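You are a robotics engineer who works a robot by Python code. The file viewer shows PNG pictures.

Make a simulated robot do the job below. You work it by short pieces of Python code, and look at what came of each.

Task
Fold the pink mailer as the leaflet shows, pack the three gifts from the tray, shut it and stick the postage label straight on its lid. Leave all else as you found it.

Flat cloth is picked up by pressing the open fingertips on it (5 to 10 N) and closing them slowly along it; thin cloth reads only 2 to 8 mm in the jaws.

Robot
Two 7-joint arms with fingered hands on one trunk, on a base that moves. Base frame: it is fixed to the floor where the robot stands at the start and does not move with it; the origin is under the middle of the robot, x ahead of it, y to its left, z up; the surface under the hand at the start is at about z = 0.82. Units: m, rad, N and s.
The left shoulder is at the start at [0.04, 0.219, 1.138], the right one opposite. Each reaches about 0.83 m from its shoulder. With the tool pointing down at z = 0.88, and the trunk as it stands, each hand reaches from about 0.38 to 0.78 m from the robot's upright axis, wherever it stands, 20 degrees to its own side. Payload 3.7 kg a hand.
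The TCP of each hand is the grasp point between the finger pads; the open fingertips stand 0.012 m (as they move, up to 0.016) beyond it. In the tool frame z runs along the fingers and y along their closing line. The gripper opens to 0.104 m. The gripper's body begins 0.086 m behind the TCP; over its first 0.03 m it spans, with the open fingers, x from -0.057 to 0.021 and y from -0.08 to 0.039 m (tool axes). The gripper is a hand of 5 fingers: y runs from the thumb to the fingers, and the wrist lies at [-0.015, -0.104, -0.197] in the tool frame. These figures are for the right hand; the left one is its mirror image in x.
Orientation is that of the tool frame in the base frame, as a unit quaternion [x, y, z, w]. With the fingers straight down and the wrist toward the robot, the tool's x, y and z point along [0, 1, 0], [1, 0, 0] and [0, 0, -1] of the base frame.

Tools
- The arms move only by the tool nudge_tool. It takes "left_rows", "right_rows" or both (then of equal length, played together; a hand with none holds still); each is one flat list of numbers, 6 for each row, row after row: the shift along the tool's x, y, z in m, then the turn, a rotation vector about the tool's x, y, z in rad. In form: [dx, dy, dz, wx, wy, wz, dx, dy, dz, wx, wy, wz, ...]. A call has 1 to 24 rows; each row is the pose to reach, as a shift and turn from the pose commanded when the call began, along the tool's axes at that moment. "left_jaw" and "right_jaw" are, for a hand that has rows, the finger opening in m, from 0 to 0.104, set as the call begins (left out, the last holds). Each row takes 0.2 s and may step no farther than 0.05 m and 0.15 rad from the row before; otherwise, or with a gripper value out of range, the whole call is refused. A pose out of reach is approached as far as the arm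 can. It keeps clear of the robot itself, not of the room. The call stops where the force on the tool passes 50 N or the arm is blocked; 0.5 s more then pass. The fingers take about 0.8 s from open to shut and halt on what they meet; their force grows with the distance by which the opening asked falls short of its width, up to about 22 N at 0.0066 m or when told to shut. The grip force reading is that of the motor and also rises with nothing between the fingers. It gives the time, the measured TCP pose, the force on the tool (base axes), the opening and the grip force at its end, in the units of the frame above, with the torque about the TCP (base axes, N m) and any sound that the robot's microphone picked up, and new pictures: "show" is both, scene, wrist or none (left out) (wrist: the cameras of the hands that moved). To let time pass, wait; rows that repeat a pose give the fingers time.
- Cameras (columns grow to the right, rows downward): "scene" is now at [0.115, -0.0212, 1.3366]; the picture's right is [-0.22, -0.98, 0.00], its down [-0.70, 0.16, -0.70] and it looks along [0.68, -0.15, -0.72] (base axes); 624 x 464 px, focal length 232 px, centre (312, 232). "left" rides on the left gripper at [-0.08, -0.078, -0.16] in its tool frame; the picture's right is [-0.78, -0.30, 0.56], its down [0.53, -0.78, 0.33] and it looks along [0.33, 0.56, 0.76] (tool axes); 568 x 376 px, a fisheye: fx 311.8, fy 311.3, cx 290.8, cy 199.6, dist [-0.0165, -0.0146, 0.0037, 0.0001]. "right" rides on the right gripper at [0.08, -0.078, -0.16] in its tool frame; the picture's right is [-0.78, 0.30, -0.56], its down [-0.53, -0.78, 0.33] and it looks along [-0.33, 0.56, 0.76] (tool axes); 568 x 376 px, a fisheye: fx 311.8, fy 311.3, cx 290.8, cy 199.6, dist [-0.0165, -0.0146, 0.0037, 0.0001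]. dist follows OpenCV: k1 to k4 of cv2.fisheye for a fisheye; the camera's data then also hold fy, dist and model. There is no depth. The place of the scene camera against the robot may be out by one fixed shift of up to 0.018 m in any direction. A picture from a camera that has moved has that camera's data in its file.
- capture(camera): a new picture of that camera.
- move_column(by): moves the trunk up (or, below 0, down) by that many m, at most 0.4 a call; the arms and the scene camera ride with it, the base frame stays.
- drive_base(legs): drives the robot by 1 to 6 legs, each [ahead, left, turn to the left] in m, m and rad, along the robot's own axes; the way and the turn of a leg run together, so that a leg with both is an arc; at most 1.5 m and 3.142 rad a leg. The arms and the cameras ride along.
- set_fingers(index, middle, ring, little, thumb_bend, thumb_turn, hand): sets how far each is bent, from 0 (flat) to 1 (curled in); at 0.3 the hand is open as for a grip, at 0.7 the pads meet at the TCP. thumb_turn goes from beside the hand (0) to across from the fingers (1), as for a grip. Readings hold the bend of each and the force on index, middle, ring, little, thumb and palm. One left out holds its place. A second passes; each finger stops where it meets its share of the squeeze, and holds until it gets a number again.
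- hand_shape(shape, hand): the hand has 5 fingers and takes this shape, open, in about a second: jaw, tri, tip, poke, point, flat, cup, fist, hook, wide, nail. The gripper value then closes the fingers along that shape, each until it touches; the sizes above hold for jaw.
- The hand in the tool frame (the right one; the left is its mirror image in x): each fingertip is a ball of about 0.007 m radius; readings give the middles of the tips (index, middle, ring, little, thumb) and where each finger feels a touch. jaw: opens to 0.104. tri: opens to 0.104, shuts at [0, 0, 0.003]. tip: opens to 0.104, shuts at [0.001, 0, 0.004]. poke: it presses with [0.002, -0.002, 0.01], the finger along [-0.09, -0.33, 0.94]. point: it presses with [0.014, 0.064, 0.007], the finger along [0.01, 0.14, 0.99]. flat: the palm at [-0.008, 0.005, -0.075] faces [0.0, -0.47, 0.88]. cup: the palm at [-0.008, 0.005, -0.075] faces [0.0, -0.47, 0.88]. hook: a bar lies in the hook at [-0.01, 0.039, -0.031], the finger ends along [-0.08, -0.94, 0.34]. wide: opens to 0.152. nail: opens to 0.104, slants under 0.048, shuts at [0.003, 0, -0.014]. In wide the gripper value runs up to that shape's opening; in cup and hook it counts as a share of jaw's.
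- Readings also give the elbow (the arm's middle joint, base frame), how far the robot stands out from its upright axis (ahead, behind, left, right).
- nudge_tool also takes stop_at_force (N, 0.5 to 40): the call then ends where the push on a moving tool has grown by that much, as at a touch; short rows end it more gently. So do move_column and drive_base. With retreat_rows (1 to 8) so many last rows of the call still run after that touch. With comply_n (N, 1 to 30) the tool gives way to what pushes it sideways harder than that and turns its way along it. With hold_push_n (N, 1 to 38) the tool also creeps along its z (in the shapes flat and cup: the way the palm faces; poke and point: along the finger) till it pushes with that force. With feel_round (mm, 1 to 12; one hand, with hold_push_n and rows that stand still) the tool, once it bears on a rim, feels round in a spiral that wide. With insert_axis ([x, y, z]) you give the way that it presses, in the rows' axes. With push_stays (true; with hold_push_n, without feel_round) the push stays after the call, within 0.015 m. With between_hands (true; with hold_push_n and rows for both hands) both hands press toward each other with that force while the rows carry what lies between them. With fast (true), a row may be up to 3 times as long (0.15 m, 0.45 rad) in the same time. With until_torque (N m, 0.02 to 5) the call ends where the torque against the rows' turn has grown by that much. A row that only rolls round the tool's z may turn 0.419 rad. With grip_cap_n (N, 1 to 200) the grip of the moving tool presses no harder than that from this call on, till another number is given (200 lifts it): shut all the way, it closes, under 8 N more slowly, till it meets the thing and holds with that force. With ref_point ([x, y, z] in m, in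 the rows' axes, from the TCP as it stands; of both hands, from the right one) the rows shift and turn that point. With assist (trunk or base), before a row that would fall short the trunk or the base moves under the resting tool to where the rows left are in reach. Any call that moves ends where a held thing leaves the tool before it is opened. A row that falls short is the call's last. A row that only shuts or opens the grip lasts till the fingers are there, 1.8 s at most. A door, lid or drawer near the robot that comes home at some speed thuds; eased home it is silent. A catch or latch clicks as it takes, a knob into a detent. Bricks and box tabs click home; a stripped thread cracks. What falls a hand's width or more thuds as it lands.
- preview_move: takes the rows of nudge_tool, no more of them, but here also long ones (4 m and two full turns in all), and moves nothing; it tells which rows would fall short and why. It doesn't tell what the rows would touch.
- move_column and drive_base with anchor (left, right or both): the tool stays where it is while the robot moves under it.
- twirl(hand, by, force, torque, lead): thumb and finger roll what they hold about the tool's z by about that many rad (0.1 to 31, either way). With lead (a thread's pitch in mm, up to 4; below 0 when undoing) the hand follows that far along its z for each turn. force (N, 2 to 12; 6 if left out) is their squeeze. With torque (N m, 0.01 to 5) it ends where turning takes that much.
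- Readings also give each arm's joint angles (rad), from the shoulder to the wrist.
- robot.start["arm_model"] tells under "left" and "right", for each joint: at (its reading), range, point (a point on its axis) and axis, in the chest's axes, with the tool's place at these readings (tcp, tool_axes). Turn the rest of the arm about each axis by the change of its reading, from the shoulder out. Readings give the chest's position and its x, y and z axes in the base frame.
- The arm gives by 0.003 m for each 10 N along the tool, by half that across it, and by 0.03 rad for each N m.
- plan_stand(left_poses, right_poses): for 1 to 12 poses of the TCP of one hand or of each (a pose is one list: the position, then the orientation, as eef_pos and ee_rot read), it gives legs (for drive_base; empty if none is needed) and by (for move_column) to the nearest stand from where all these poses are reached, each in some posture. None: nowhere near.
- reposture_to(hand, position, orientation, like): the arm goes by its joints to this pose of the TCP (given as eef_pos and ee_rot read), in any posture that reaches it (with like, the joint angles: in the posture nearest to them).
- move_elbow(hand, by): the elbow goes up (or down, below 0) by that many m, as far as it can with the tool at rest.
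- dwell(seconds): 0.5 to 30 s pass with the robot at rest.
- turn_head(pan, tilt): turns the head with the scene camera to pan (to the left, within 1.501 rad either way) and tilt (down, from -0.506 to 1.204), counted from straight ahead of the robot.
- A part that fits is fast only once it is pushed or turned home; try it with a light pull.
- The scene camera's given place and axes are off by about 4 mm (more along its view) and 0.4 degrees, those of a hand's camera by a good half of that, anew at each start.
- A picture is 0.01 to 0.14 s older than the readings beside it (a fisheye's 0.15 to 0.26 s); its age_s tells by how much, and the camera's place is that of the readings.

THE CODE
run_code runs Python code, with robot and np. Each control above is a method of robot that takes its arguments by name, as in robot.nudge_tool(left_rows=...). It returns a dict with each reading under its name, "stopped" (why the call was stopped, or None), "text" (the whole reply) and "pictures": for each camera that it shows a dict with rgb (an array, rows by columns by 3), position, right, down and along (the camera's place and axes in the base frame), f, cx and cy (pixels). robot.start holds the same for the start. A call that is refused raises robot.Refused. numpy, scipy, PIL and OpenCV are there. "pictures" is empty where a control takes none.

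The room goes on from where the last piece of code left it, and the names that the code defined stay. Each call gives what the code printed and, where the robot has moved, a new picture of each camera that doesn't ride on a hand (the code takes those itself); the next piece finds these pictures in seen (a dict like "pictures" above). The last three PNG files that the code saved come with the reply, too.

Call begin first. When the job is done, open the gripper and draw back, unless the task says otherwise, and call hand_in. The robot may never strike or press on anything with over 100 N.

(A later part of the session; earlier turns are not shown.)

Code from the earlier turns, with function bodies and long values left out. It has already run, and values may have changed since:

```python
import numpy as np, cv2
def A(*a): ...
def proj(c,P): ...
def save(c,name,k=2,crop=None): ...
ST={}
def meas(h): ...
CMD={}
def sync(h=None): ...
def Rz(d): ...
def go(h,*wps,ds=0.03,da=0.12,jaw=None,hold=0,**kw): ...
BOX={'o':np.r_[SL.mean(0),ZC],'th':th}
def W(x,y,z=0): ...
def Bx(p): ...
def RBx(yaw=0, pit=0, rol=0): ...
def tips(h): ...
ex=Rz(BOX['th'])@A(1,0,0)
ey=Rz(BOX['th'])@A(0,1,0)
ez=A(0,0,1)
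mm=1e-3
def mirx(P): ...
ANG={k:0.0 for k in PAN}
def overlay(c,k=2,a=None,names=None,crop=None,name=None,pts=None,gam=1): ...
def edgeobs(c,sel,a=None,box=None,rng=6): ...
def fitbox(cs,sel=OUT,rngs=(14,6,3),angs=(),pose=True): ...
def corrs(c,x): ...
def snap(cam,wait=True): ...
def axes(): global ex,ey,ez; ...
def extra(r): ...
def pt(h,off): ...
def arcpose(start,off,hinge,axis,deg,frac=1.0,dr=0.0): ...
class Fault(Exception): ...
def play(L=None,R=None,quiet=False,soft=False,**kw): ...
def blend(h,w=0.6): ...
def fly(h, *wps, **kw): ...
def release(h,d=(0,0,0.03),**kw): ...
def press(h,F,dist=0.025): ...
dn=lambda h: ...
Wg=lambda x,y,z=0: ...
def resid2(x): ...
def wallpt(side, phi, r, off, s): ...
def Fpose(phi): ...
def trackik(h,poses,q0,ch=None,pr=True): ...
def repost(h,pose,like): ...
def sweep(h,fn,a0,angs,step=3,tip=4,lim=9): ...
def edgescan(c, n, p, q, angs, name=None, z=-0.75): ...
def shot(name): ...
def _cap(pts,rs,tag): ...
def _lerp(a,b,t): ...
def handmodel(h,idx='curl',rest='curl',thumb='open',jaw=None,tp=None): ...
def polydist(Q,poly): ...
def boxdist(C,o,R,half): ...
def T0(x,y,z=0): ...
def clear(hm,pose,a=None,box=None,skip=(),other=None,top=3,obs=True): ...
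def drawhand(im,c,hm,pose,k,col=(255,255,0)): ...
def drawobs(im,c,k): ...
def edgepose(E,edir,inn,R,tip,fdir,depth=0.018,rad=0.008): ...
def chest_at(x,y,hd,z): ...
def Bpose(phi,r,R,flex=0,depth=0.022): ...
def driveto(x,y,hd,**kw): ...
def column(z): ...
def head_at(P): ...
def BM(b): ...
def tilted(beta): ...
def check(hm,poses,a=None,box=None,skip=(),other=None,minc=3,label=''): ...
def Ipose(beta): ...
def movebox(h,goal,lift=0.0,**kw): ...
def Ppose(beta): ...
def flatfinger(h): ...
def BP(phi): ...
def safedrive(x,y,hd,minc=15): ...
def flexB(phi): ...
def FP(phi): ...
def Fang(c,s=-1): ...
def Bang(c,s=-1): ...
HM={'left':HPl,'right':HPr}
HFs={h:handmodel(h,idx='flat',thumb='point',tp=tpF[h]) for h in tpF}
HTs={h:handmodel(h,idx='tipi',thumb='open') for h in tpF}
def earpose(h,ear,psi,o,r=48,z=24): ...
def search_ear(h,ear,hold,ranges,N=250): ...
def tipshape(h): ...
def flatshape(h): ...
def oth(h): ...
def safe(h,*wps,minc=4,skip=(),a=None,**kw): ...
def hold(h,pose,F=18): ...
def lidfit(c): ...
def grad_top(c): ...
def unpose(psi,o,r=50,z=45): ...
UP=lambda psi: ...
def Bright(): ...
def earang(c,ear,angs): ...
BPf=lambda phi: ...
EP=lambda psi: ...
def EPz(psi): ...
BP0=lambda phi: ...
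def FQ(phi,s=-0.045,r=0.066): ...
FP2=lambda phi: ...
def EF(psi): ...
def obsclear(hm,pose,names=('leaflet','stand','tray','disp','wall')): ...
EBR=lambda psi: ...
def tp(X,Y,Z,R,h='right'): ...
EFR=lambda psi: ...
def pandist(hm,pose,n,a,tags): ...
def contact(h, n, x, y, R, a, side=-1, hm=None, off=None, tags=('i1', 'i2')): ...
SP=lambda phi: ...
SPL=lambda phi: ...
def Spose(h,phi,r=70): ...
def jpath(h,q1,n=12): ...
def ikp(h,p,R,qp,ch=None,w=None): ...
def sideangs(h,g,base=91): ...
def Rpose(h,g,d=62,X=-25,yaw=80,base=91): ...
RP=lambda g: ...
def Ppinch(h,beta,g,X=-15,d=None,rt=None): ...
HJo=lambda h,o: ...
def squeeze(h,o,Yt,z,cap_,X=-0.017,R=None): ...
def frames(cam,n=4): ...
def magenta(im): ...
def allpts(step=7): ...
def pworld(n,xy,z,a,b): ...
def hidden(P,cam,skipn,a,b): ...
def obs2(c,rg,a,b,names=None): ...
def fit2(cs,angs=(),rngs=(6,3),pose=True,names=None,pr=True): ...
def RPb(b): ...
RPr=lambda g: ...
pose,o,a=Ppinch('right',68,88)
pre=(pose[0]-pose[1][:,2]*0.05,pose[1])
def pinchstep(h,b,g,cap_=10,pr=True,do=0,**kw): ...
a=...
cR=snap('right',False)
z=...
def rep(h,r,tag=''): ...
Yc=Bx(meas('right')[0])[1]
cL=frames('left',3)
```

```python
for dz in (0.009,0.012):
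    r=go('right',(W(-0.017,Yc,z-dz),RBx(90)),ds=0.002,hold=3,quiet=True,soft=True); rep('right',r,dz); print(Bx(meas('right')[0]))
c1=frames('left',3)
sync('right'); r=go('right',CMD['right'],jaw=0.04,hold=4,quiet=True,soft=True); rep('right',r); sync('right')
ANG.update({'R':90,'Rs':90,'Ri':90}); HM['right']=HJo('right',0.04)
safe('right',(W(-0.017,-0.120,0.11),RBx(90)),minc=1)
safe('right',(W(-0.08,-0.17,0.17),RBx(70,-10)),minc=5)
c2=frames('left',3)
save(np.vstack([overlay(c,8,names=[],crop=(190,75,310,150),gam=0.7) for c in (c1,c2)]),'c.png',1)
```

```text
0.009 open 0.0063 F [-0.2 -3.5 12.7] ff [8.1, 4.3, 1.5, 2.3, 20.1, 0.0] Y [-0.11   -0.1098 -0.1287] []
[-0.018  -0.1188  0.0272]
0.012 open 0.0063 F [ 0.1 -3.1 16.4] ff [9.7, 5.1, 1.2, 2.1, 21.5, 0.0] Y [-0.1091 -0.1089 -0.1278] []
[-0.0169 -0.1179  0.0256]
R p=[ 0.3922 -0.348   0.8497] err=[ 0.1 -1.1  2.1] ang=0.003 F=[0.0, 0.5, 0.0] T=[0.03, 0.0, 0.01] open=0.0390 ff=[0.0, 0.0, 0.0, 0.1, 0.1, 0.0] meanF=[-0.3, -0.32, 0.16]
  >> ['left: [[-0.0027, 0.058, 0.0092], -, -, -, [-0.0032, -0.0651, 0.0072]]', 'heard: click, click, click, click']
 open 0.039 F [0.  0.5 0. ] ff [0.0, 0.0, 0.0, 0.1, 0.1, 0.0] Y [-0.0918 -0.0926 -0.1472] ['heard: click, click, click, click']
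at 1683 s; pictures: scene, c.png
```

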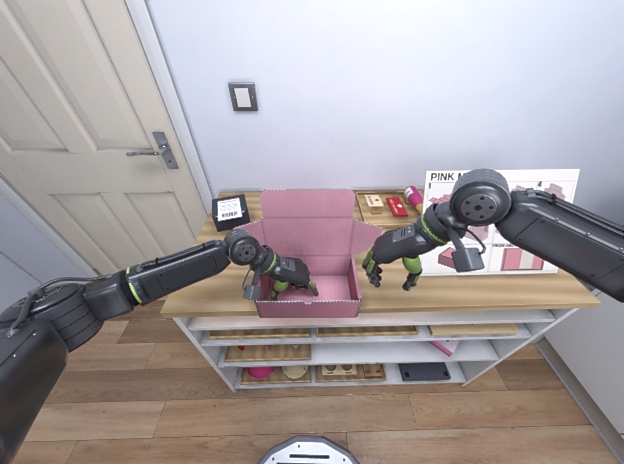

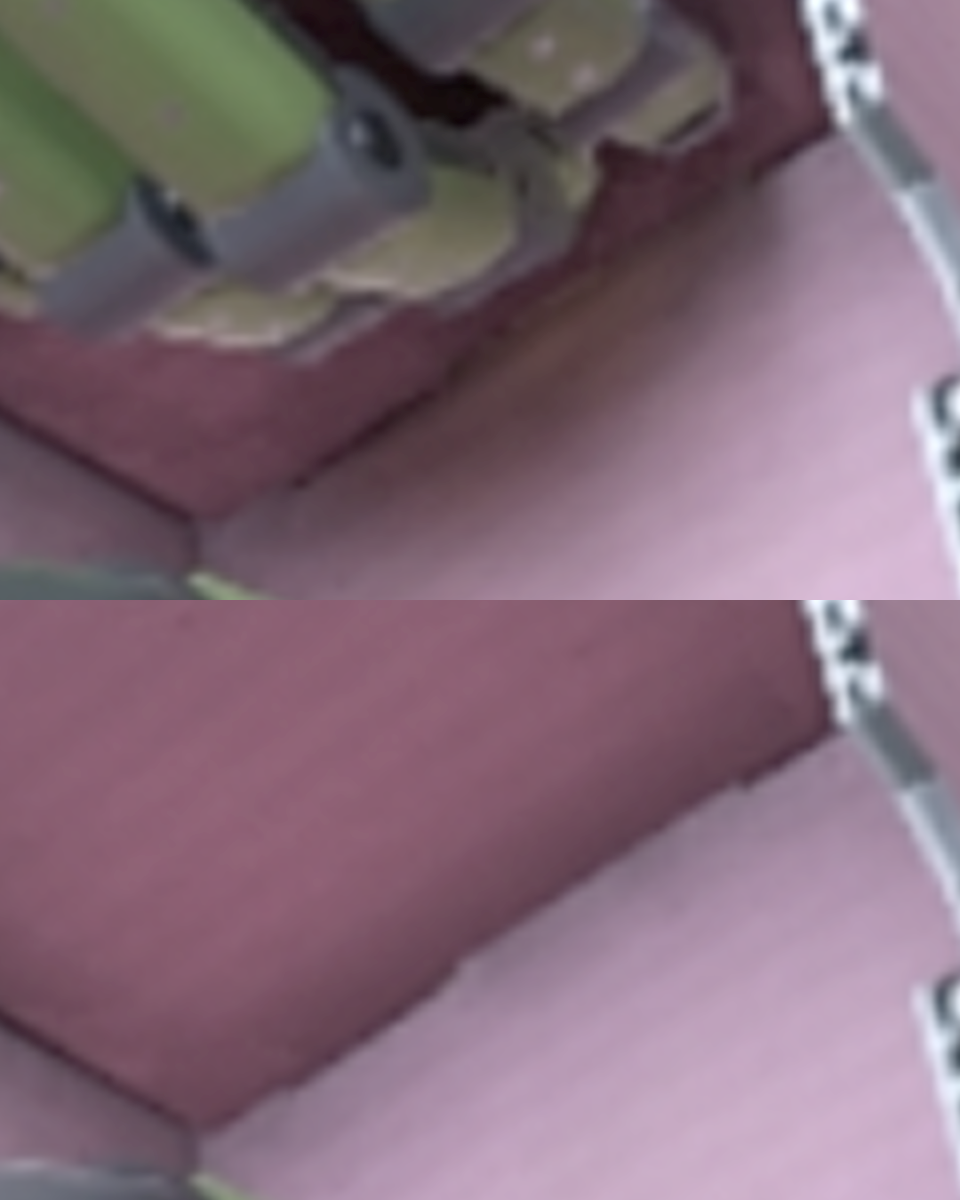

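```python
r=release('left',(0,0,0.035)); print(extra(r))
p,R=CMD['left']
safe('left',(W(-0.02,0.02,0.14),R),(W(-0.09,0.04,0.17),RBx(-75)),minc=3)
cL=frames('left',3)
safe('left',(W(-0.09,0.22,0.17),RBx(-70)),minc=8)
safe('right',(W(-0.085,-0.03,0.155),RBx(75)),minc=8)
cR=frames('right',3); c=snap('scene',False)
fit2([c,cL,cR],angs=('B',),rngs=(5,3))
save(cL,'b.png',2); save(cR,'c.png',2)
```

```text
!! far from aim L p=[ 0.394  -0.1928  0.8546] err=[ -1.3   1.5 -11.9] ang=0.012 F=[0.3, -0.4, -0.4] T=[-0.01, 0.01, -0.01] open=0.0943 ff=[0.0, 0.0, 0.0, 0.1, 0.0, 0.1]
[]
box [ 0.4068 -0.2272  0.822 ] 1.26 {'B': 88.6} n [301, 168, 166] res 0.54 camshift [-0.6 -0.3 -0.  -0.1  0.   3.6  2.1  0.3  0.6]
at 1697 s; pictures: scene, b.png, c.png
```

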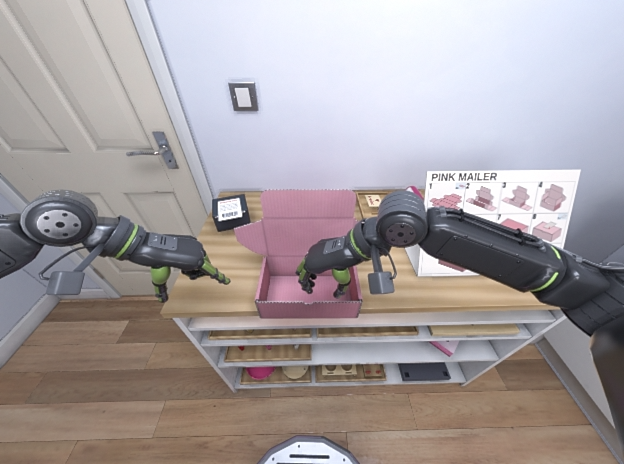

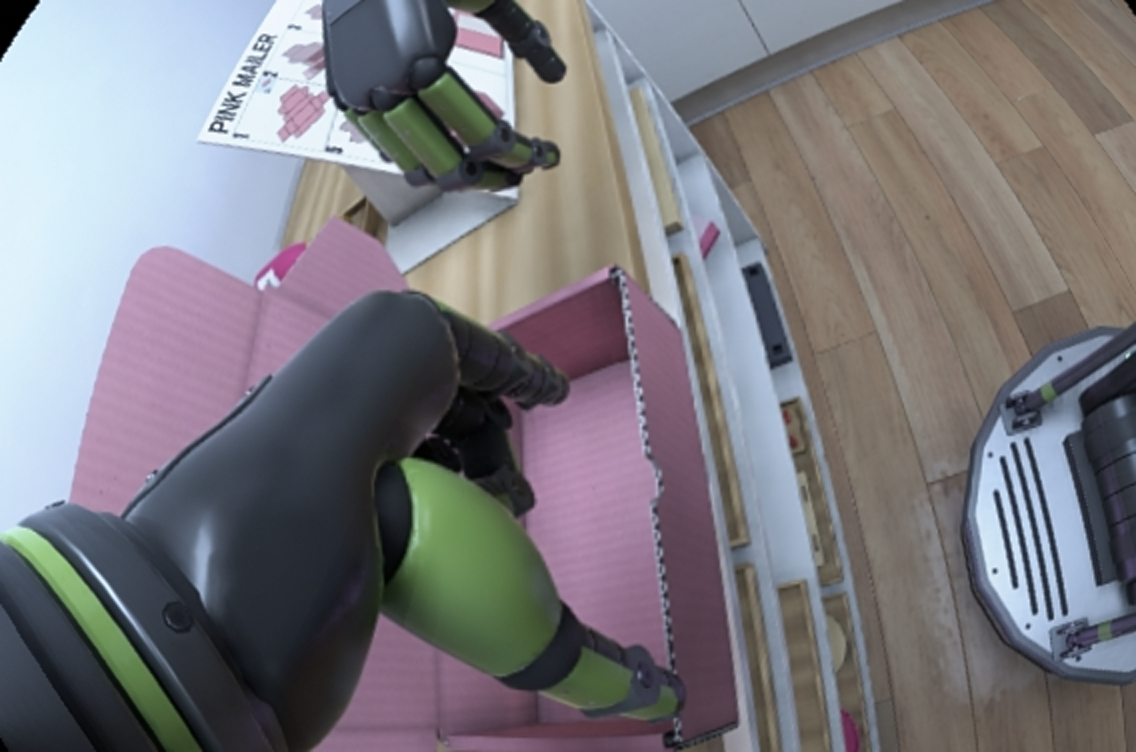

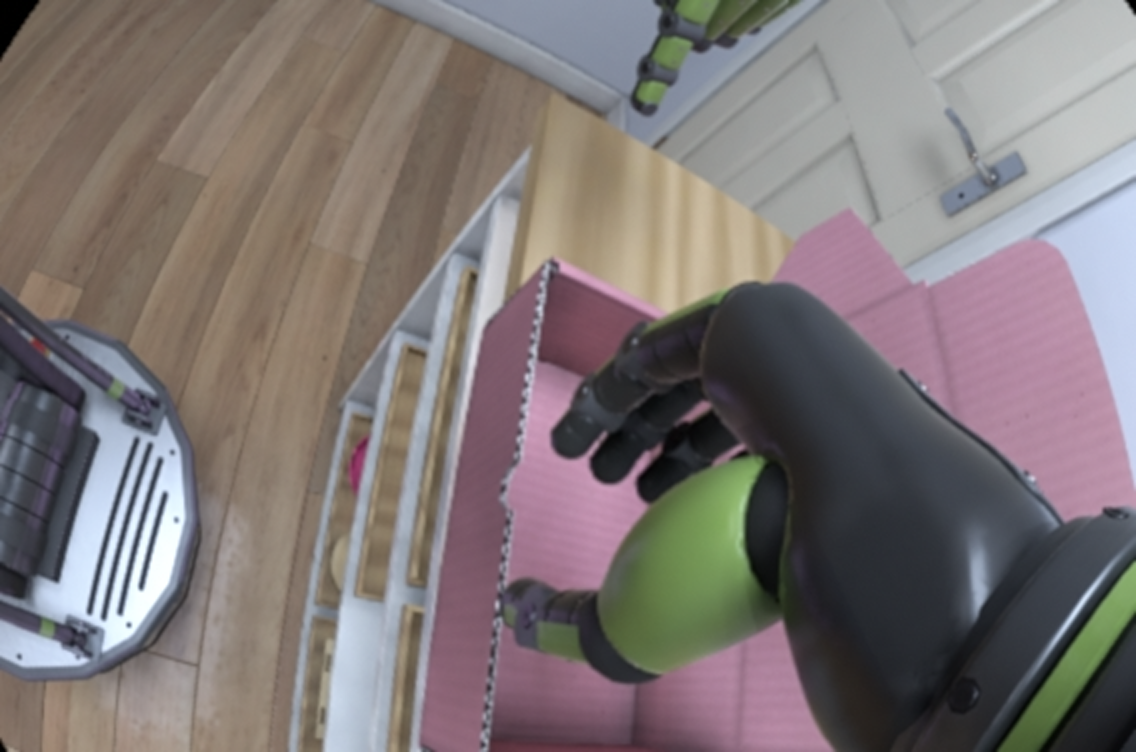

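```python
safe('right',(W(-0.01,0.02,0.125),RBx(85)),(W(-0.005,0.03,0.022),RBx(88)),minc=5)
cR=frames('right',5)
def wallview(c,s,k=0.00015,Y=114.5,xr=(-62,66),zr=(-8,10)):
    xs=np.arange(xr[0],xr[1],k*1000); zs=np.arange(zr[1],zr[0],-k*1000); X,Z=np.meshgrid(xs,zs)
    P=BOX['o']+np.stack([X,np.full_like(X,s*Y),Z],-1)*mm@Rz(BOX['th']).T; uv=proj(c,P).astype(np.float32)
    im=cv2.remap(c['rgb'],uv[...,0],uv[...,1],cv2.INTER_CUBIC); g=im.astype(float).mean(-1); e=[]
    for j in range(g.shape[1]):
        col=g[:,j]; mid=(col[-12:].mean()+col.min())/2; i=len(col)-1
        while i>0 and col[i]>mid: i-=1
        e.append(zs[i])
    e=np.array(e); print([ (x0,round(float(np.median(e[(xs>x0)&(xs<x0+8)])),1)) for x0 in (-45,-34,-16,-4,8,27,36,52)])
    return (255*(im/255.)**0.7).astype(np.uint8)
i1=wallview(cR,1); i2=wallview(c2,-1); i3=wallview(c1,-1)
save(np.vstack([i1,i2,i3]),'b.png',1); save(cR,'c.png',2)
```

```text
[(-45, -1.9), (-34, -1.9), (-16, -0.2), (-4, -0.1), (8, 4.8), (27, -5.0), (36, 1.3), (52, -3.5)]
[(-45, 5.2), (-34, -2.8), (-16, -1.3), (-4, -1.4), (8, -1.4), (27, -3.1), (36, -3.2), (52, -1.6)]
[(-45, 5.0), (-34, -2.3), (-16, -2.5), (-4, -3.1), (8, -3.7), (27, -4.0), (36, -3.7), (52, -0.5)]
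at 1704 s; pictures: scene, b.png, c.png
```

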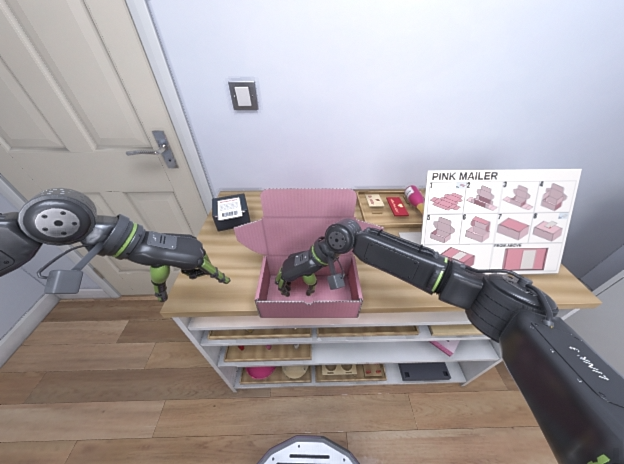

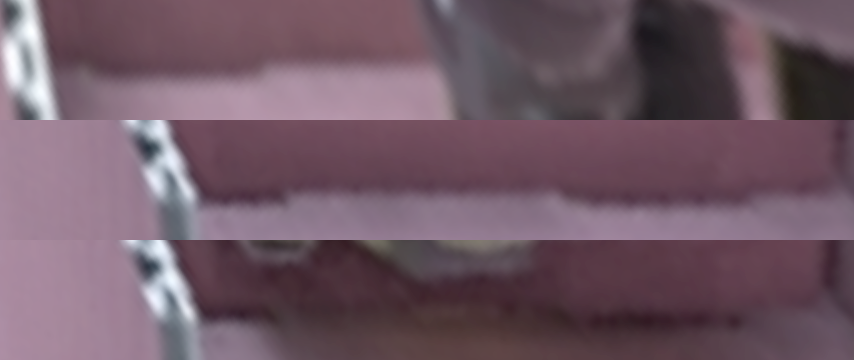

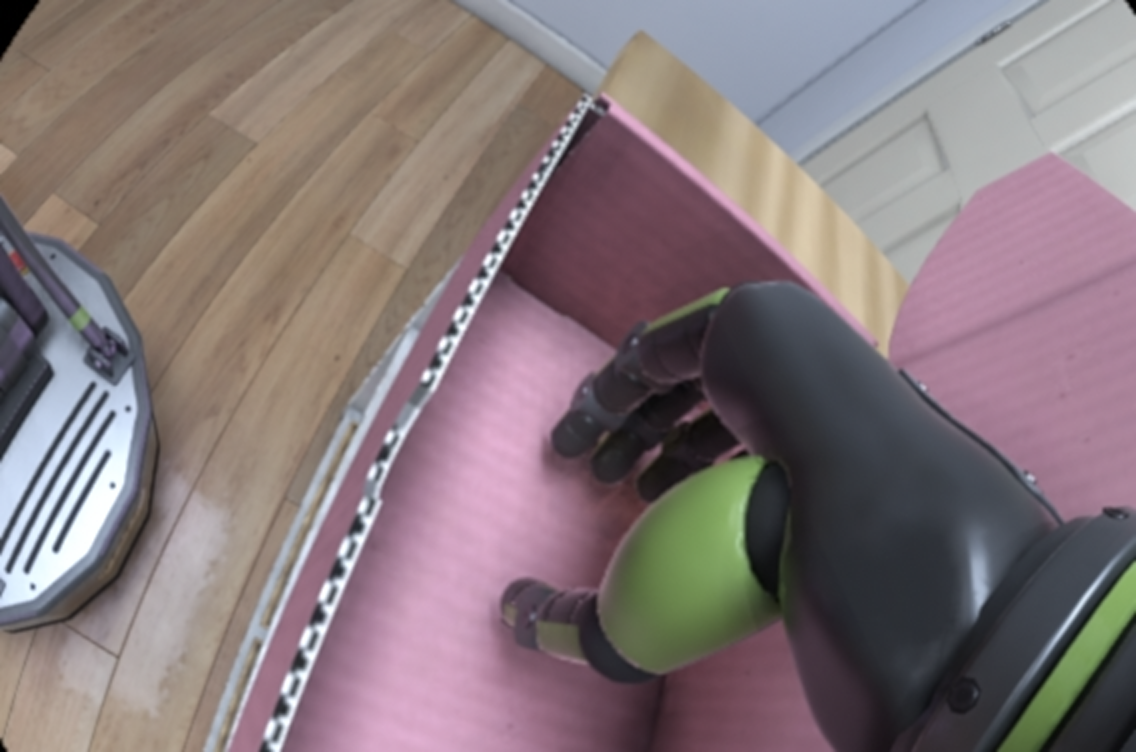

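```python
safe('right',(W(-0.01,0.02,0.125),RBx(85)),(W(-0.02,-0.1195,0.125),RBx(90)),(W(-0.015,-0.1195,0.050),RBx(90)),minc=5)
safe('left',(W(-0.10,0.30,0.17),RBx(-65)),minc=8)
r=go('right',CMD['right'],jaw=0.0,hold=8,quiet=True,soft=True,grip_cap_n=8); rep('right',r)
goal={'o':A(0.462,-0.160,0.822),'th':1.5}
sync('right'); r=movebox('right',goal,soft=True); rep('right',r)
r=go('right',CMD['right'],jaw=0.04,hold=4,quiet=True,soft=True); rep('right',r)
p,R=CMD['right']; go('right',(p+ez*0.07,R),quiet=True)
safe('right',(W(-0.09,-0.22,0.17),RBx(70)),minc=5)
c=snap('scene'); cL=snap('left',False); cR=snap('right',False)
fit2([c,cL,cR],angs=('B',),rngs=(10,5,3))
overlay(c,3,name='a.png',crop=(170,150,440,340));overlay(cL,2,name='b.png'); overlay(cR,2,name='c.png')
```

```text
open 0.0073 F [0.2 0.8 0.5] ff [4.2, 0.9, 0.8, 0.7, 6.4, 0.0] Y [-0.1129 -0.1116 -0.132 ] []
R p=[ 0.4504 -0.2824  0.8711] err=[-1.  -1.4 -2.3] ang=0.005 F=[-0.1, -0.5, -0.5] T=[-0.01, 0.0, 0.02] open=0.0073 ff=[4.1, 1.2, 0.7, 0.1, 6.5, 0.0]
  >> ['right: [[0.0054, 0.0029, 0.004], [-0.0111, 0.003, 0.0028], [-0.0263, 0.0021, -0.0004], -, [-0.0013, -0.006, 0.0029]]']
 open 0.0073 F [-0.1 -0.5 -0.5] ff [4.1, 1.2, 0.7, 0.1, 6.5, 0.0] Y [-0.1138 -0.113  -0.1343] []
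 open 0.0394 F [ 0.2 -0.1 -0.2] ff [0.1, 0.2, 0.1, 0.0, 0.0, 0.0] Y [-0.0952 -0.0954 -0.1506] []
box [ 0.4669 -0.1632  0.822 ] -1.0 {'B': 88.1} n [289, 255, 259] res 0.5 camshift [-0.1  0.1  0.7 -0.6 -1.9  4.3  2.   0.6 -0.3]
at 1728 s; pictures: scene, a.png, b.png, c.png
```

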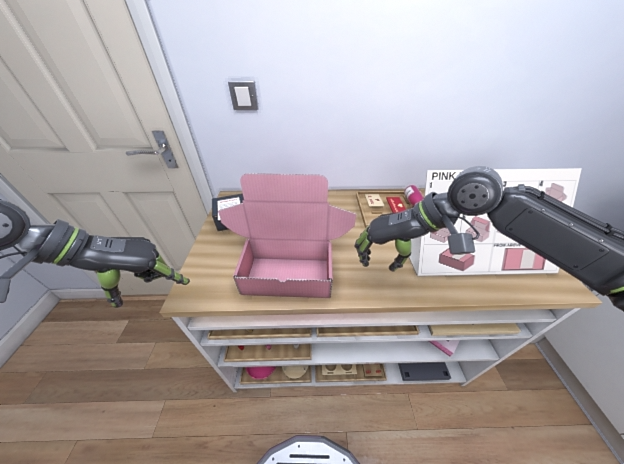

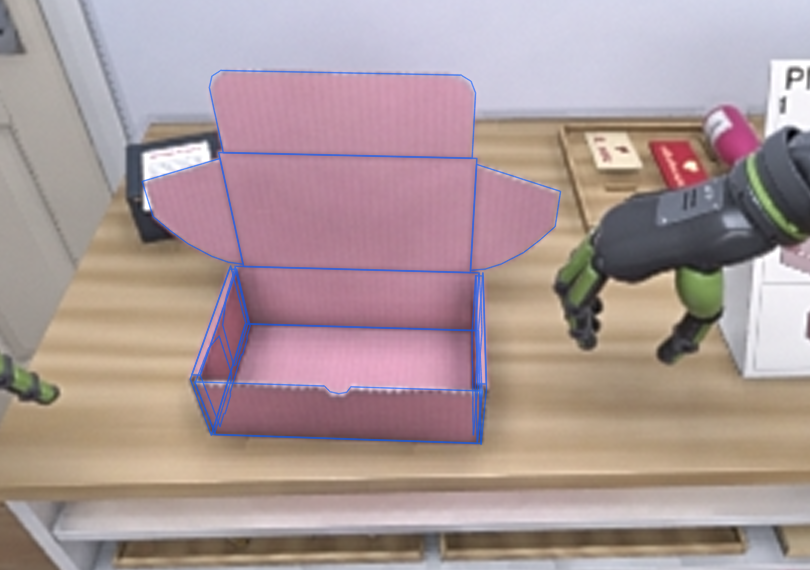

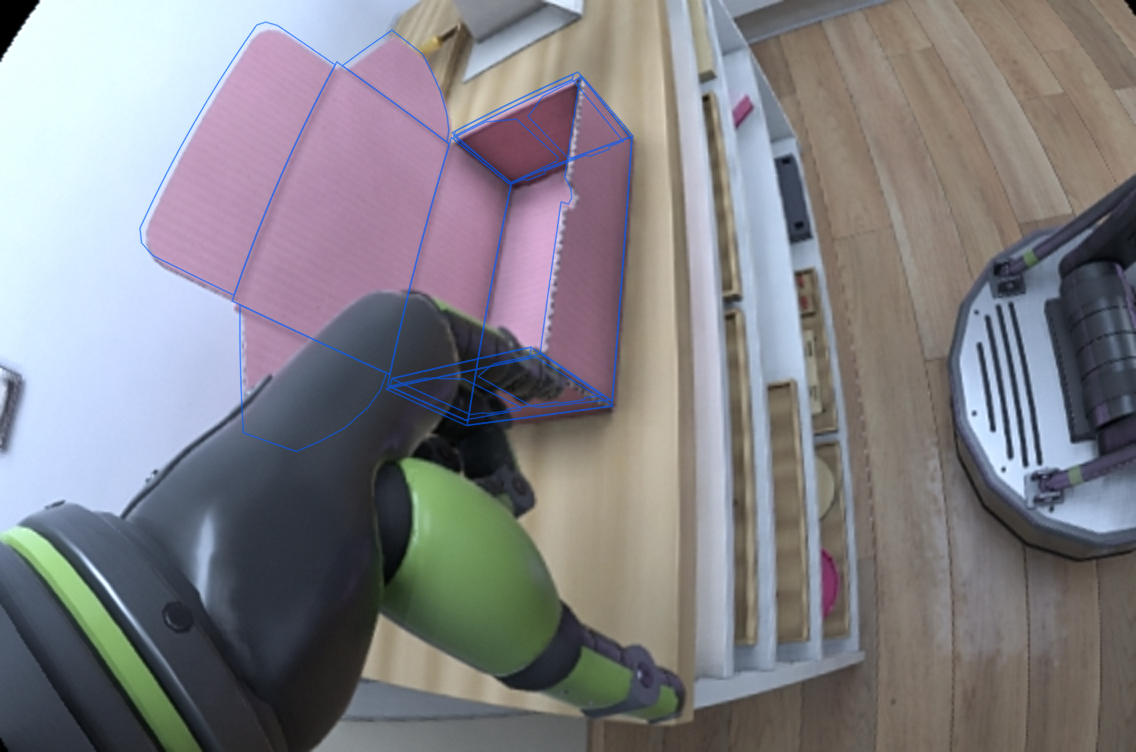

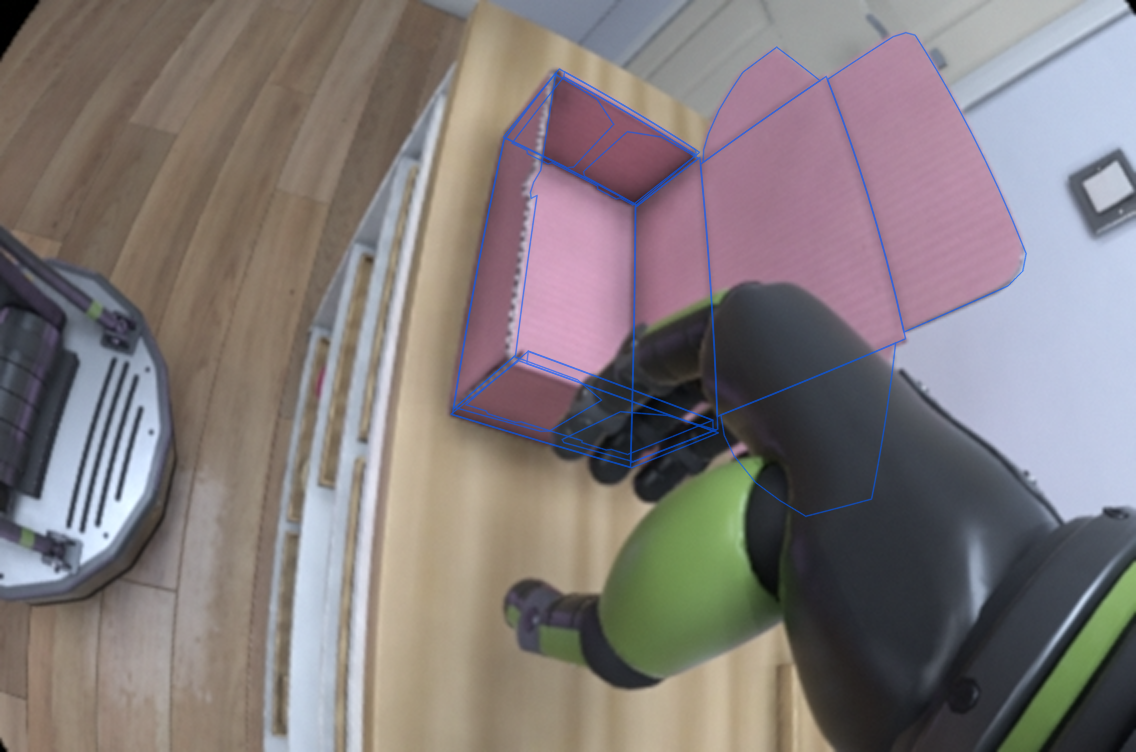

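```python
def Dpose(h,psi,o=(-80,-66,-8,0),r=210):
    n='DL' if h=='left' else 'DR'; s=1 if h=='left' else -1
    a=dict(ANG); a[n]=psi; a['B']=np.interp(psi,[0,25,70,110],[ANG['B'],92,92,88]); a['lid']=np.interp(psi,[0,25,70,110],[-1,5,2,0])
    R=RBx(s*np.interp(psi,[0,125],o[:2]),o[2],s*o[3]); d=np.interp(psi,[0,60,125],[56,50,62])
    pose=contact(h,n,r,s*(111+d),R,a); a[n]=max(psi,0); return pose,a
holdR=(W(-0.018,-0.030,0.009),RBx(68))
for base in [(-0.075,-0.232,0),(-0.02,-0.165,0),(0.0,-0.165,0)]:
    ch=chest_at(*base,1.17); print(base)
    for h in ('left','right'):
        o=[]
        for psi in (-10,30,90,125):
            q,e=ikp(h,*Dpose(h,psi)[0],[0.9,0.7,-1.2,1.5,1.4,-0.9,-0.5],ch); o.append((round(float(e),4),round(float(q[3]),2)))
        print(h,o)
for psi in (-10,30,60,90,125):
    pose,a=Dpose('left',psi); print(psi,clear(HFs['left'],pose,a,skip=[('i2','DL')],other=(HTs['right'],holdR)),clear(HTs['right'],holdR,a,skip=[('i','base'),('t','base'),('i','table'),('t','table')],top=2),obsclear(HFs['right'],Dpose('right',psi)[0]))
```

```text
(-0.075, -0.232, 0)
left [(19.0074, 0.51), (5.1847, 0.42), (0.0001, 1.41), (0.0, 1.35)]
right [(48.934, 0.76), (23.5554, 0.45), (0.0001, 1.49), (0.0001, 1.33)]
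(-0.02, -0.165, 0)
left [(19.0488, 0.57), (5.2656, 0.38), (0.0001, 1.73), (0.0001, 1.66)]
right [(48.9982, 0.7), (23.5668, 0.41), (0.0001, 1.77), (0.0001, 1.65)]
(0.0, -0.165, 0)
left [(19.0666, 0.58), (5.2825, 0.42), (0.0001, 1.82), (0.0001, 1.75)]
right [(49.0246, 0.54), (23.5836, 0.45), (0.0002, 1.86), (0.0001, 1.74)]
-10 [(9000.0, 'i2', 'DL'), (20100.5, 'l0', 'table'), (20138.4, 'l0', 'otherhand')] [(16.9, 't0', 'F'), (21.6, 't3', 'Ri')] (50130.4, 'leaflet')
30 [(5792.8, 'wrist0', 'table'), (5932.6, 'wrist0', 'leaflet'), (5940.2, 'wrist0', 'stand')] [(16.9, 't0', 'F'), (21.6, 't3', 'Ri')] (23853.9, 'wall')
60 [(-8.7, 'i0', 'DL'), (45.5, 'i2', 'Ls'), (46.2, 'i2', 'Li')] [(16.9, 't0', 'F'), (21.6, 't3', 'Ri')] (387.9, 'disp')
90 [(-7.3, 'i0', 'DL'), (46.8, 'r0', 'lid'), (49.8, 'r0', 'T')] [(16.9, 't0', 'F'), (21.6, 't3', 'Ri')] (198.9, 'leaflet')
125 [(-7.2, 'i0', 'DL'), (21.9, 'r0', 'lid'), (24.1, 'r0', 'T')] [(16.9, 't0', 'F'), (21.6, 't3', 'Ri')] (202.4, 'leaflet')
at 1728 s; pictures: none, as the robot has not moved
```

```python
def Dpose(h,psi,o=(-80,-66,-8,0),r=210):
    n='DL' if h=='left' else 'DR'; s=1 if h=='left' else -1
    a=dict(ANG); a[n]=psi; a['B']=np.interp(psi,[0,25,70,110],[ANG['B'],92,92,88]); a['lid']=np.interp(psi,[0,25,70,110],[-1,5,2,0])
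    R=RBx(s*np.interp(psi,[0,125],o[:2]),o[2],s*o[3]); d=np.interp(psi,[0,60,125],[58,50,62])
    pose=contact(h,n,r,s*(111+d),R,a,hm=HFs[h]); a[n]=max(psi,0); return pose,a
for base in [(-0.075,-0.232,0),(-0.02,-0.165,0),(0.01,-0.165,0)]:
    ch=chest_at(*base,1.17); print(base)
    for h in ('left','right'):
        o=[]
        for psi in (-10,30,90,125):
            q,e=ikp(h,*Dpose(h,psi)[0],[0.9,0.7,-1.2,1.5,1.4,-0.9,-0.5],ch); o.append((round(float(e),4),round(float(q[3]),2)))
        print(h,o)
for psi in (-10,30,60,90,125):
    pose,a=Dpose('left',psi); print(psi,clear(HFs['left'],pose,a,skip=[('i2','DL')],other=(HTs['right'],holdR)),obsclear(HFs['right'],Dpose('right',psi)[0]))
```

```text
(-0.075, -0.232, 0)
left [(0.0203, 0.08), (0.0, 0.94), (0.0, 1.34), (0.0001, 1.43)]
right [(0.0, 0.64), (0.0001, 1.23), (0.0001, 1.51), (0.0001, 1.53)]
(-0.02, -0.165, 0)
left [(0.0, 0.96), (0.0, 1.41), (0.0001, 1.7), (0.0001, 1.75)]
right [(0.0, 1.05), (0.0, 1.47), (0.0001, 1.75), (0.0001, 1.79)]
(0.01, -0.165, 0)
left [(0.0, 1.18), (0.0, 1.56), (0.0, 1.83), (0.0, 1.88)]
right [(0.0, 1.25), (0.0, 1.62), (0.0, 1.88), (0.0, 1.92)]
-10 [(12.6, 'i1', 'DL'), (51.5, 'i2', 'lid'), (69.0, 'i2', 'L')] (56.3, 'leaflet')
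30 [(4.9, 'i1', 'DL'), (46.9, 'i2', 'lid'), (59.9, 'i2', 'Ls')] (96.8, 'leaflet')
60 [(7.9, 'i1', 'DL'), (43.3, 'i2', 'lid'), (50.5, 'i2', 'Ls')] (122.4, 'leaflet')
90 [(9.6, 'i1', 'DL'), (48.9, 'i2', 'lid'), (49.2, 'i2', 'Ls')] (150.7, 'leaflet')
125 [(9.5, 'i1', 'DL'), (48.5, 'i2', 'lid'), (60.1, 'r0', 'T')] (185.2, 'leaflet')
at 1728 s; pictures: none, as the robot has not moved
```

```python
safe('right',(W(-0.13,-0.26,0.17),RBx(65)),minc=5)
safedrive(-0.015,-0.165,0,minc=10)
tipshape('right'); flatshape('left')
c=snap('scene'); cL=snap('left',False); cR=snap('right',False)
fit2([c,cL,cR],angs=('B',),rngs=(6,3))
holdR=(W(-0.016,-0.030,0.009),RBx(70))
hold('right',holdR,18)
DP=lambda psi: Dpose('left',psi)[0]
d0=DP(-14)
safe('left',(d0[0]+ey*0.07-ex*0.06,d0[1]),(d0[0]+ey*0.06,d0[1]),d0,minc=5)
c=snap('scene'); cL=snap('left',False)
overlay(c,2,name='a.png');overlay(cL,2,name='b.png')
```

```text
left (117.9, 'i2', 'L')
right (84.6, 'i2', 'Rs')
base [-0.0153, -0.1606, 0.003] []
left [-0.0122  0.0955 -0.0248] [-0.0109  0.036  -0.0343]
box [ 0.467  -0.1625  0.822 ] -1.16 {'B': 88.3} n [316, 205, 274] res 0.5 camshift [-0.  -0.1 -0.  -1.1 -0.6  3.9  1.9  2.1  0.8]
R p=[ 0.452  -0.1925  0.8327] err=[ 0.8 -0.7 12.6] ang=0.002 F=[0.0, -0.8, 0.9] T=[-0.03, 0.05, 0.02] open=0.1033 ff=[0.3, 0.0, 0.0, 0.0, 0.6, 0.0]
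  >> ['right: [[-0.0002, 0.0574, 0.0083], -, -, -, [0.0004, -0.0602, 0.0093]]', 'stopped in row 9 (right hand): FORCEhe tool got']
R p=[ 0.4527 -0.191   0.8293] err=[ 0.7  1.5 -3.4] ang=0.006 F=[-3.0, -3.4, 17.8] T=[-0.21, 0.09, 0.06] open=0.0949 ff=[7.6, 0.0, 0.0, 0.1, 10.2, 0.0] meanF=[-1.94, -2.45, 15.42]
  >> ['right: [[-0.0003, 0.0581, 0.0072], -, -, -, [0.0025, -0.0664, 0.0065]]']
at 1761 s; pictures: scene, a.png, b.png
```

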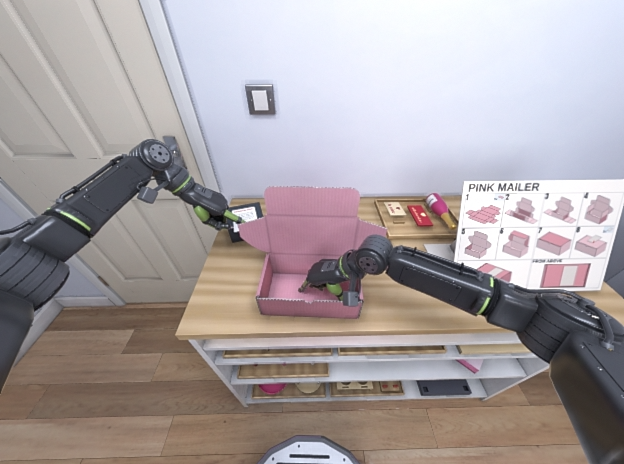

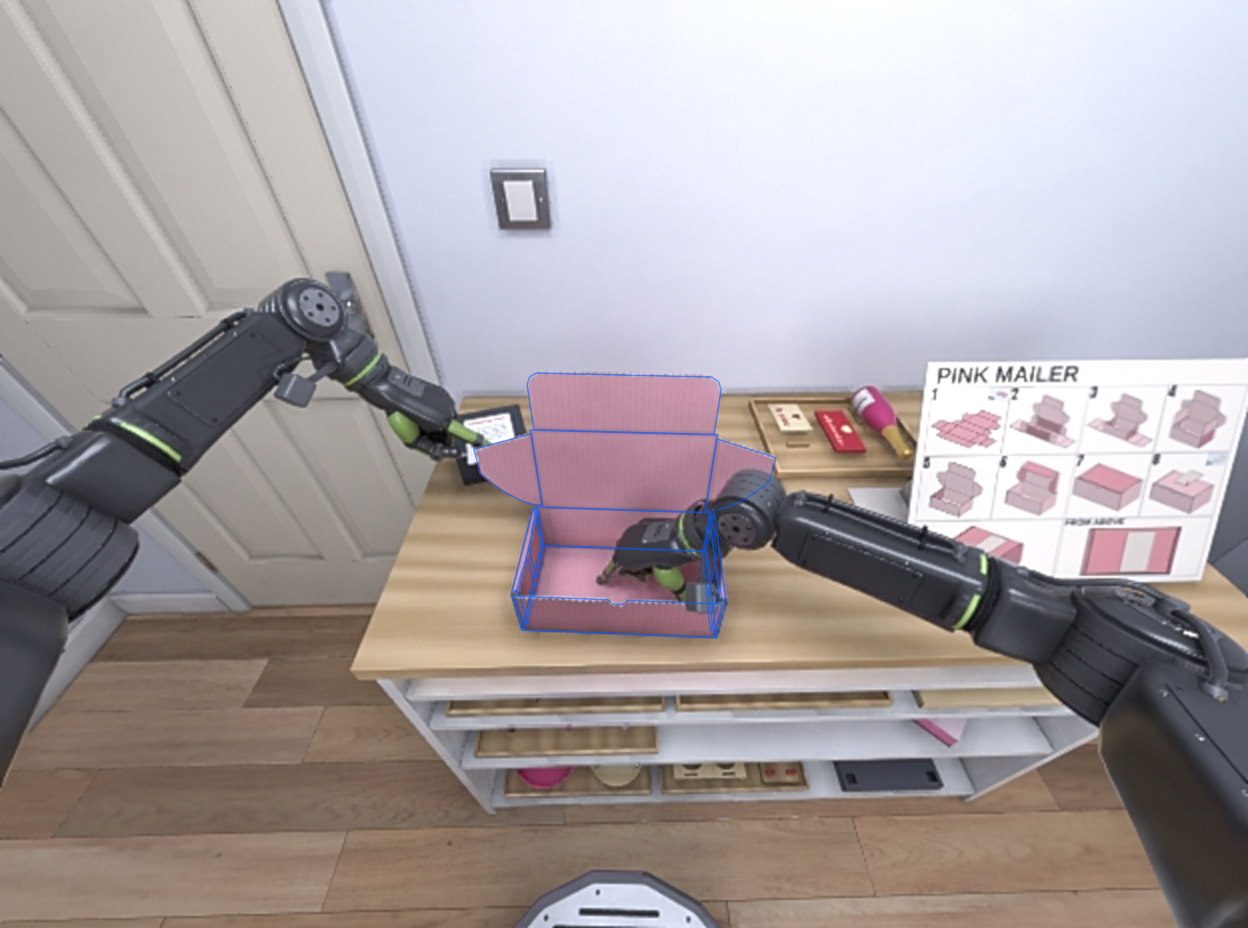

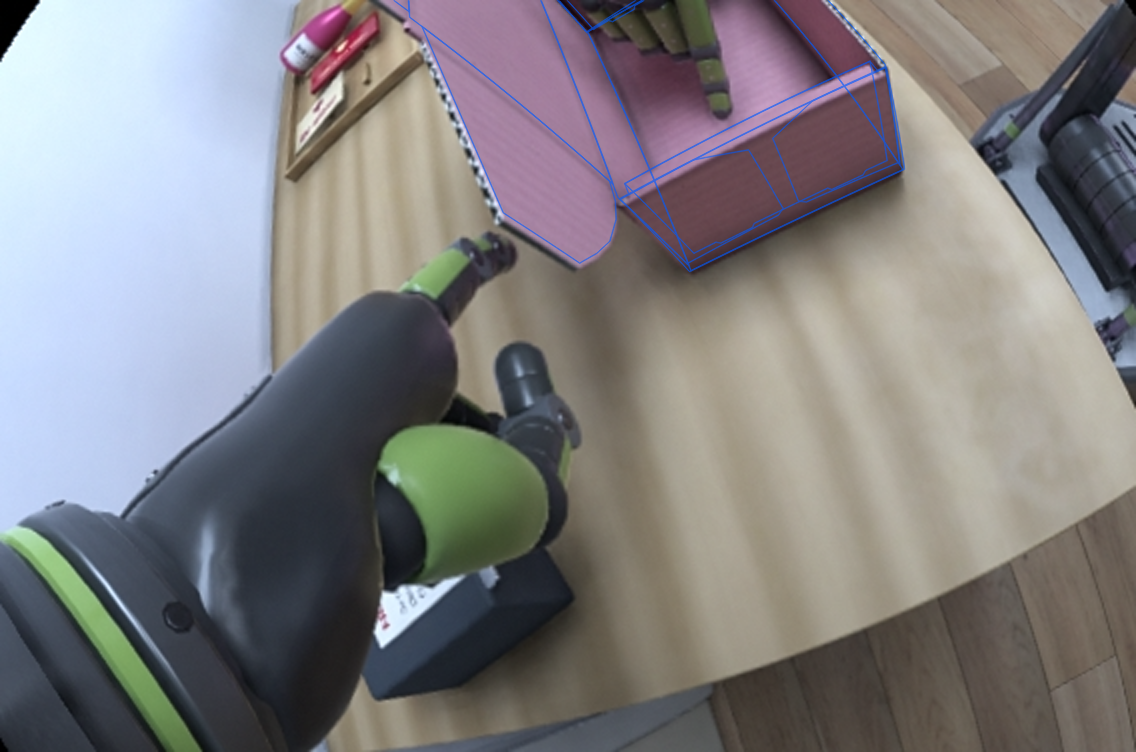

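```python
sweep('left',DP,-14,[15,35,60,90],step=4,tip=0,lim=5)
c=snap('scene'); cL=snap('left',False); cR=snap('right',False); a=Dpose('left',90)[1]
overlay(c,3,a=a,name='a.png',crop=(190,160,430,340));overlay(cL,2,a=a,name='b.png');overlay(cR,2,a=a,name='c.png')
```

```text
15 F [1.36 0.6  0.24] |F| 1.5 ff [1.6, 0.0, 0.0, 0.0, 0.1, 0.0] tip [0.0559 0.1678 0.1413] other [5.3, 0.0, 0.1, 0.0, 11.8, 0.0]
35 F [ 1.95  1.13 -0.02] |F| 2.25 ff [2.3, 0.0, 0.0, 0.0, 0.1, 0.0] tip [0.0345 0.1604 0.1378] other [5.4, 0.0, 0.0, 0.0, 11.7, 0.1]
60 F [ 1.67  2.03 -0.15] |F| 2.64 ff [2.0, 0.0, 0.0, 0.0, 0.1, 0.1] tip [0.0186 0.14   0.1407] other [5.3, 0.0, 0.1, 0.1, 11.6, 0.1]
90 F [ 0.13  1.47 -0.08] |F| 1.48 ff [1.2, 0.0, 0.0, 0.1, 0.1, 0.0] tip [0.0143 0.1151 0.1459] other [5.3, 0.1, 0.1, 0.1, 11.7, 0.0]
at 1776 s; pictures: scene, a.png, b.png, c.png
```

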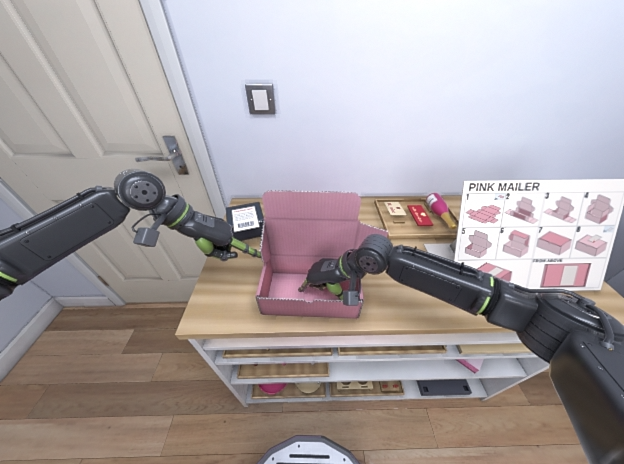

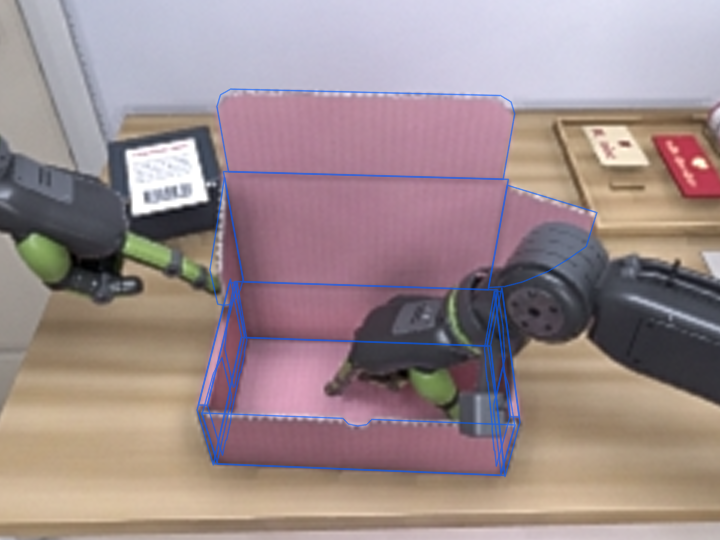

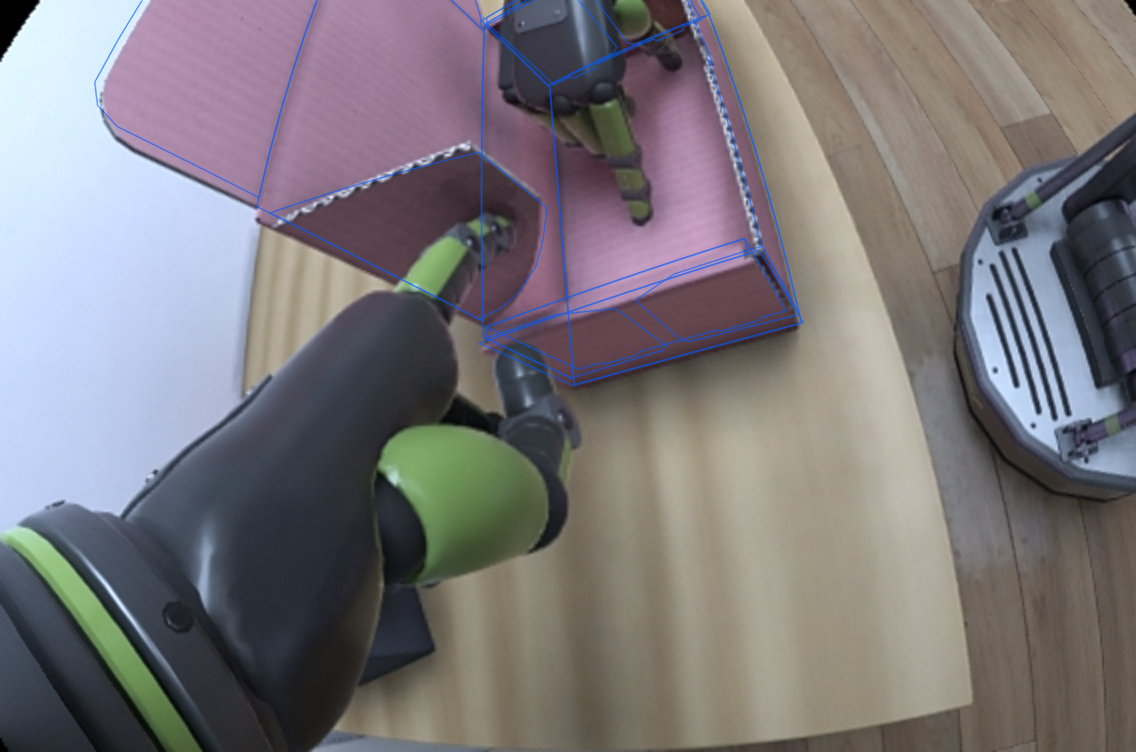

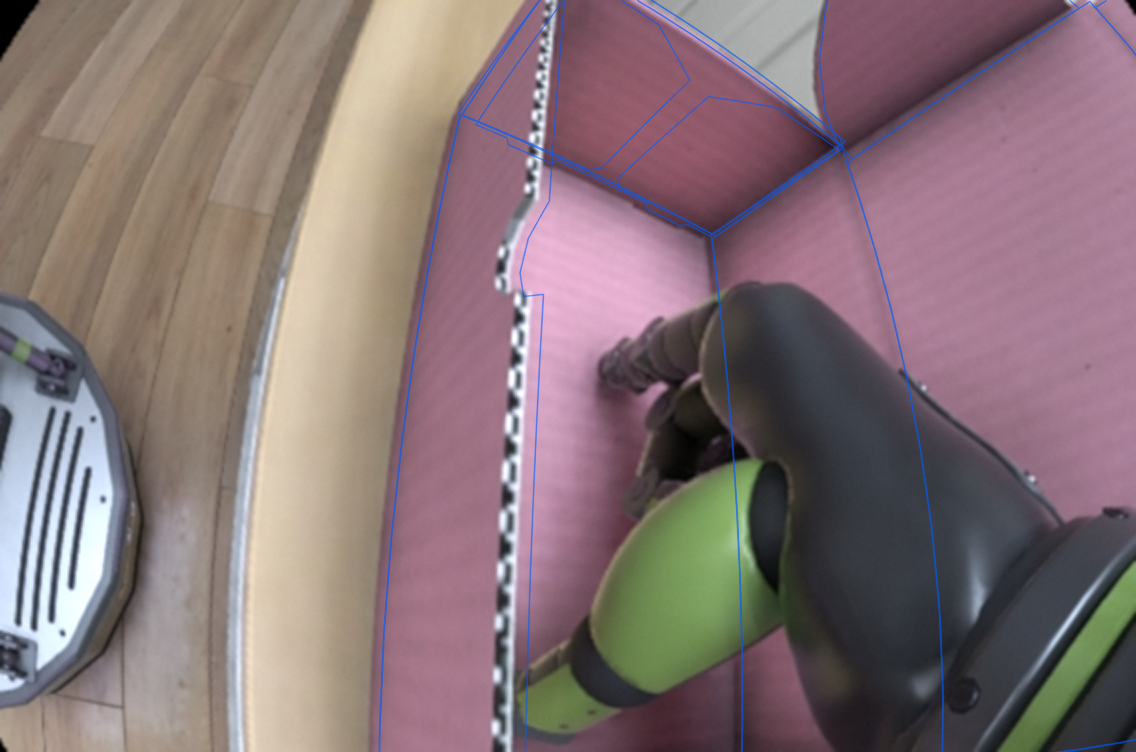

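```python
sweep('left',DP,90,[105,119],step=4,tip=0,lim=5)
cL=snap('left'); c=snap('scene',False); a=Dpose('left',119)[1]; overlay(cL,2,a=a,name='c.png')
sweep('left',DP,119,[82],step=5,tip=0,lim=5)
p,R=CMD['left']; go('left',(p+ey*0.03,R),quiet=True)
ANG['DL']=92; ANG['lid']=0; ANG['B']=88
c=snap('scene'); cL=snap('left',False)
fit2([c,cL],angs=('B','lid'),rngs=(6,3))
print(edgescan(cL,'DL',(270,120),(250,178),np.arange(75,110,0.25)))
overlay(c,3,name='a.png',crop=(190,160,430,340));overlay(cL,2,name='b.png')
```

```text
105 F [ 0.05  1.14 -0.08] |F| 1.14 ff [0.8, 0.0, 0.1, 0.1, 0.1, 0.0] tip [0.0075 0.1062 0.1405] other [6.6, 0.0, 0.1, 0.1, 11.6, 0.0]
119 F [-0.88  0.99  0.16] |F| 1.34 ff [1.0, 0.0, 0.0, 0.0, 0.0, 0.1] tip [0.0119 0.0893 0.1399] other [6.4, 0.0, 0.0, 0.0, 12.0, 0.0]
82 F [ 0.19 -0.44  0.06] |F| 0.48 ff [0.0, 0.0, 0.0, 0.0, 0.0, 0.0] tip [0.0132 0.1266 0.1405] other [6.6, 0.0, 0.1, 0.1, 11.8, 0.1]
box [ 0.4672 -0.1615  0.822 ] -0.93 {'B': 88.4, 'lid': 0.6} n [274, 88] res 0.52 camshift [ 0.1  0.6  0.3 -0.1 -0.6  1.6]
(85.9, 25.8)
at 1789 s; pictures: scene, c.png, a.png, b.png
```

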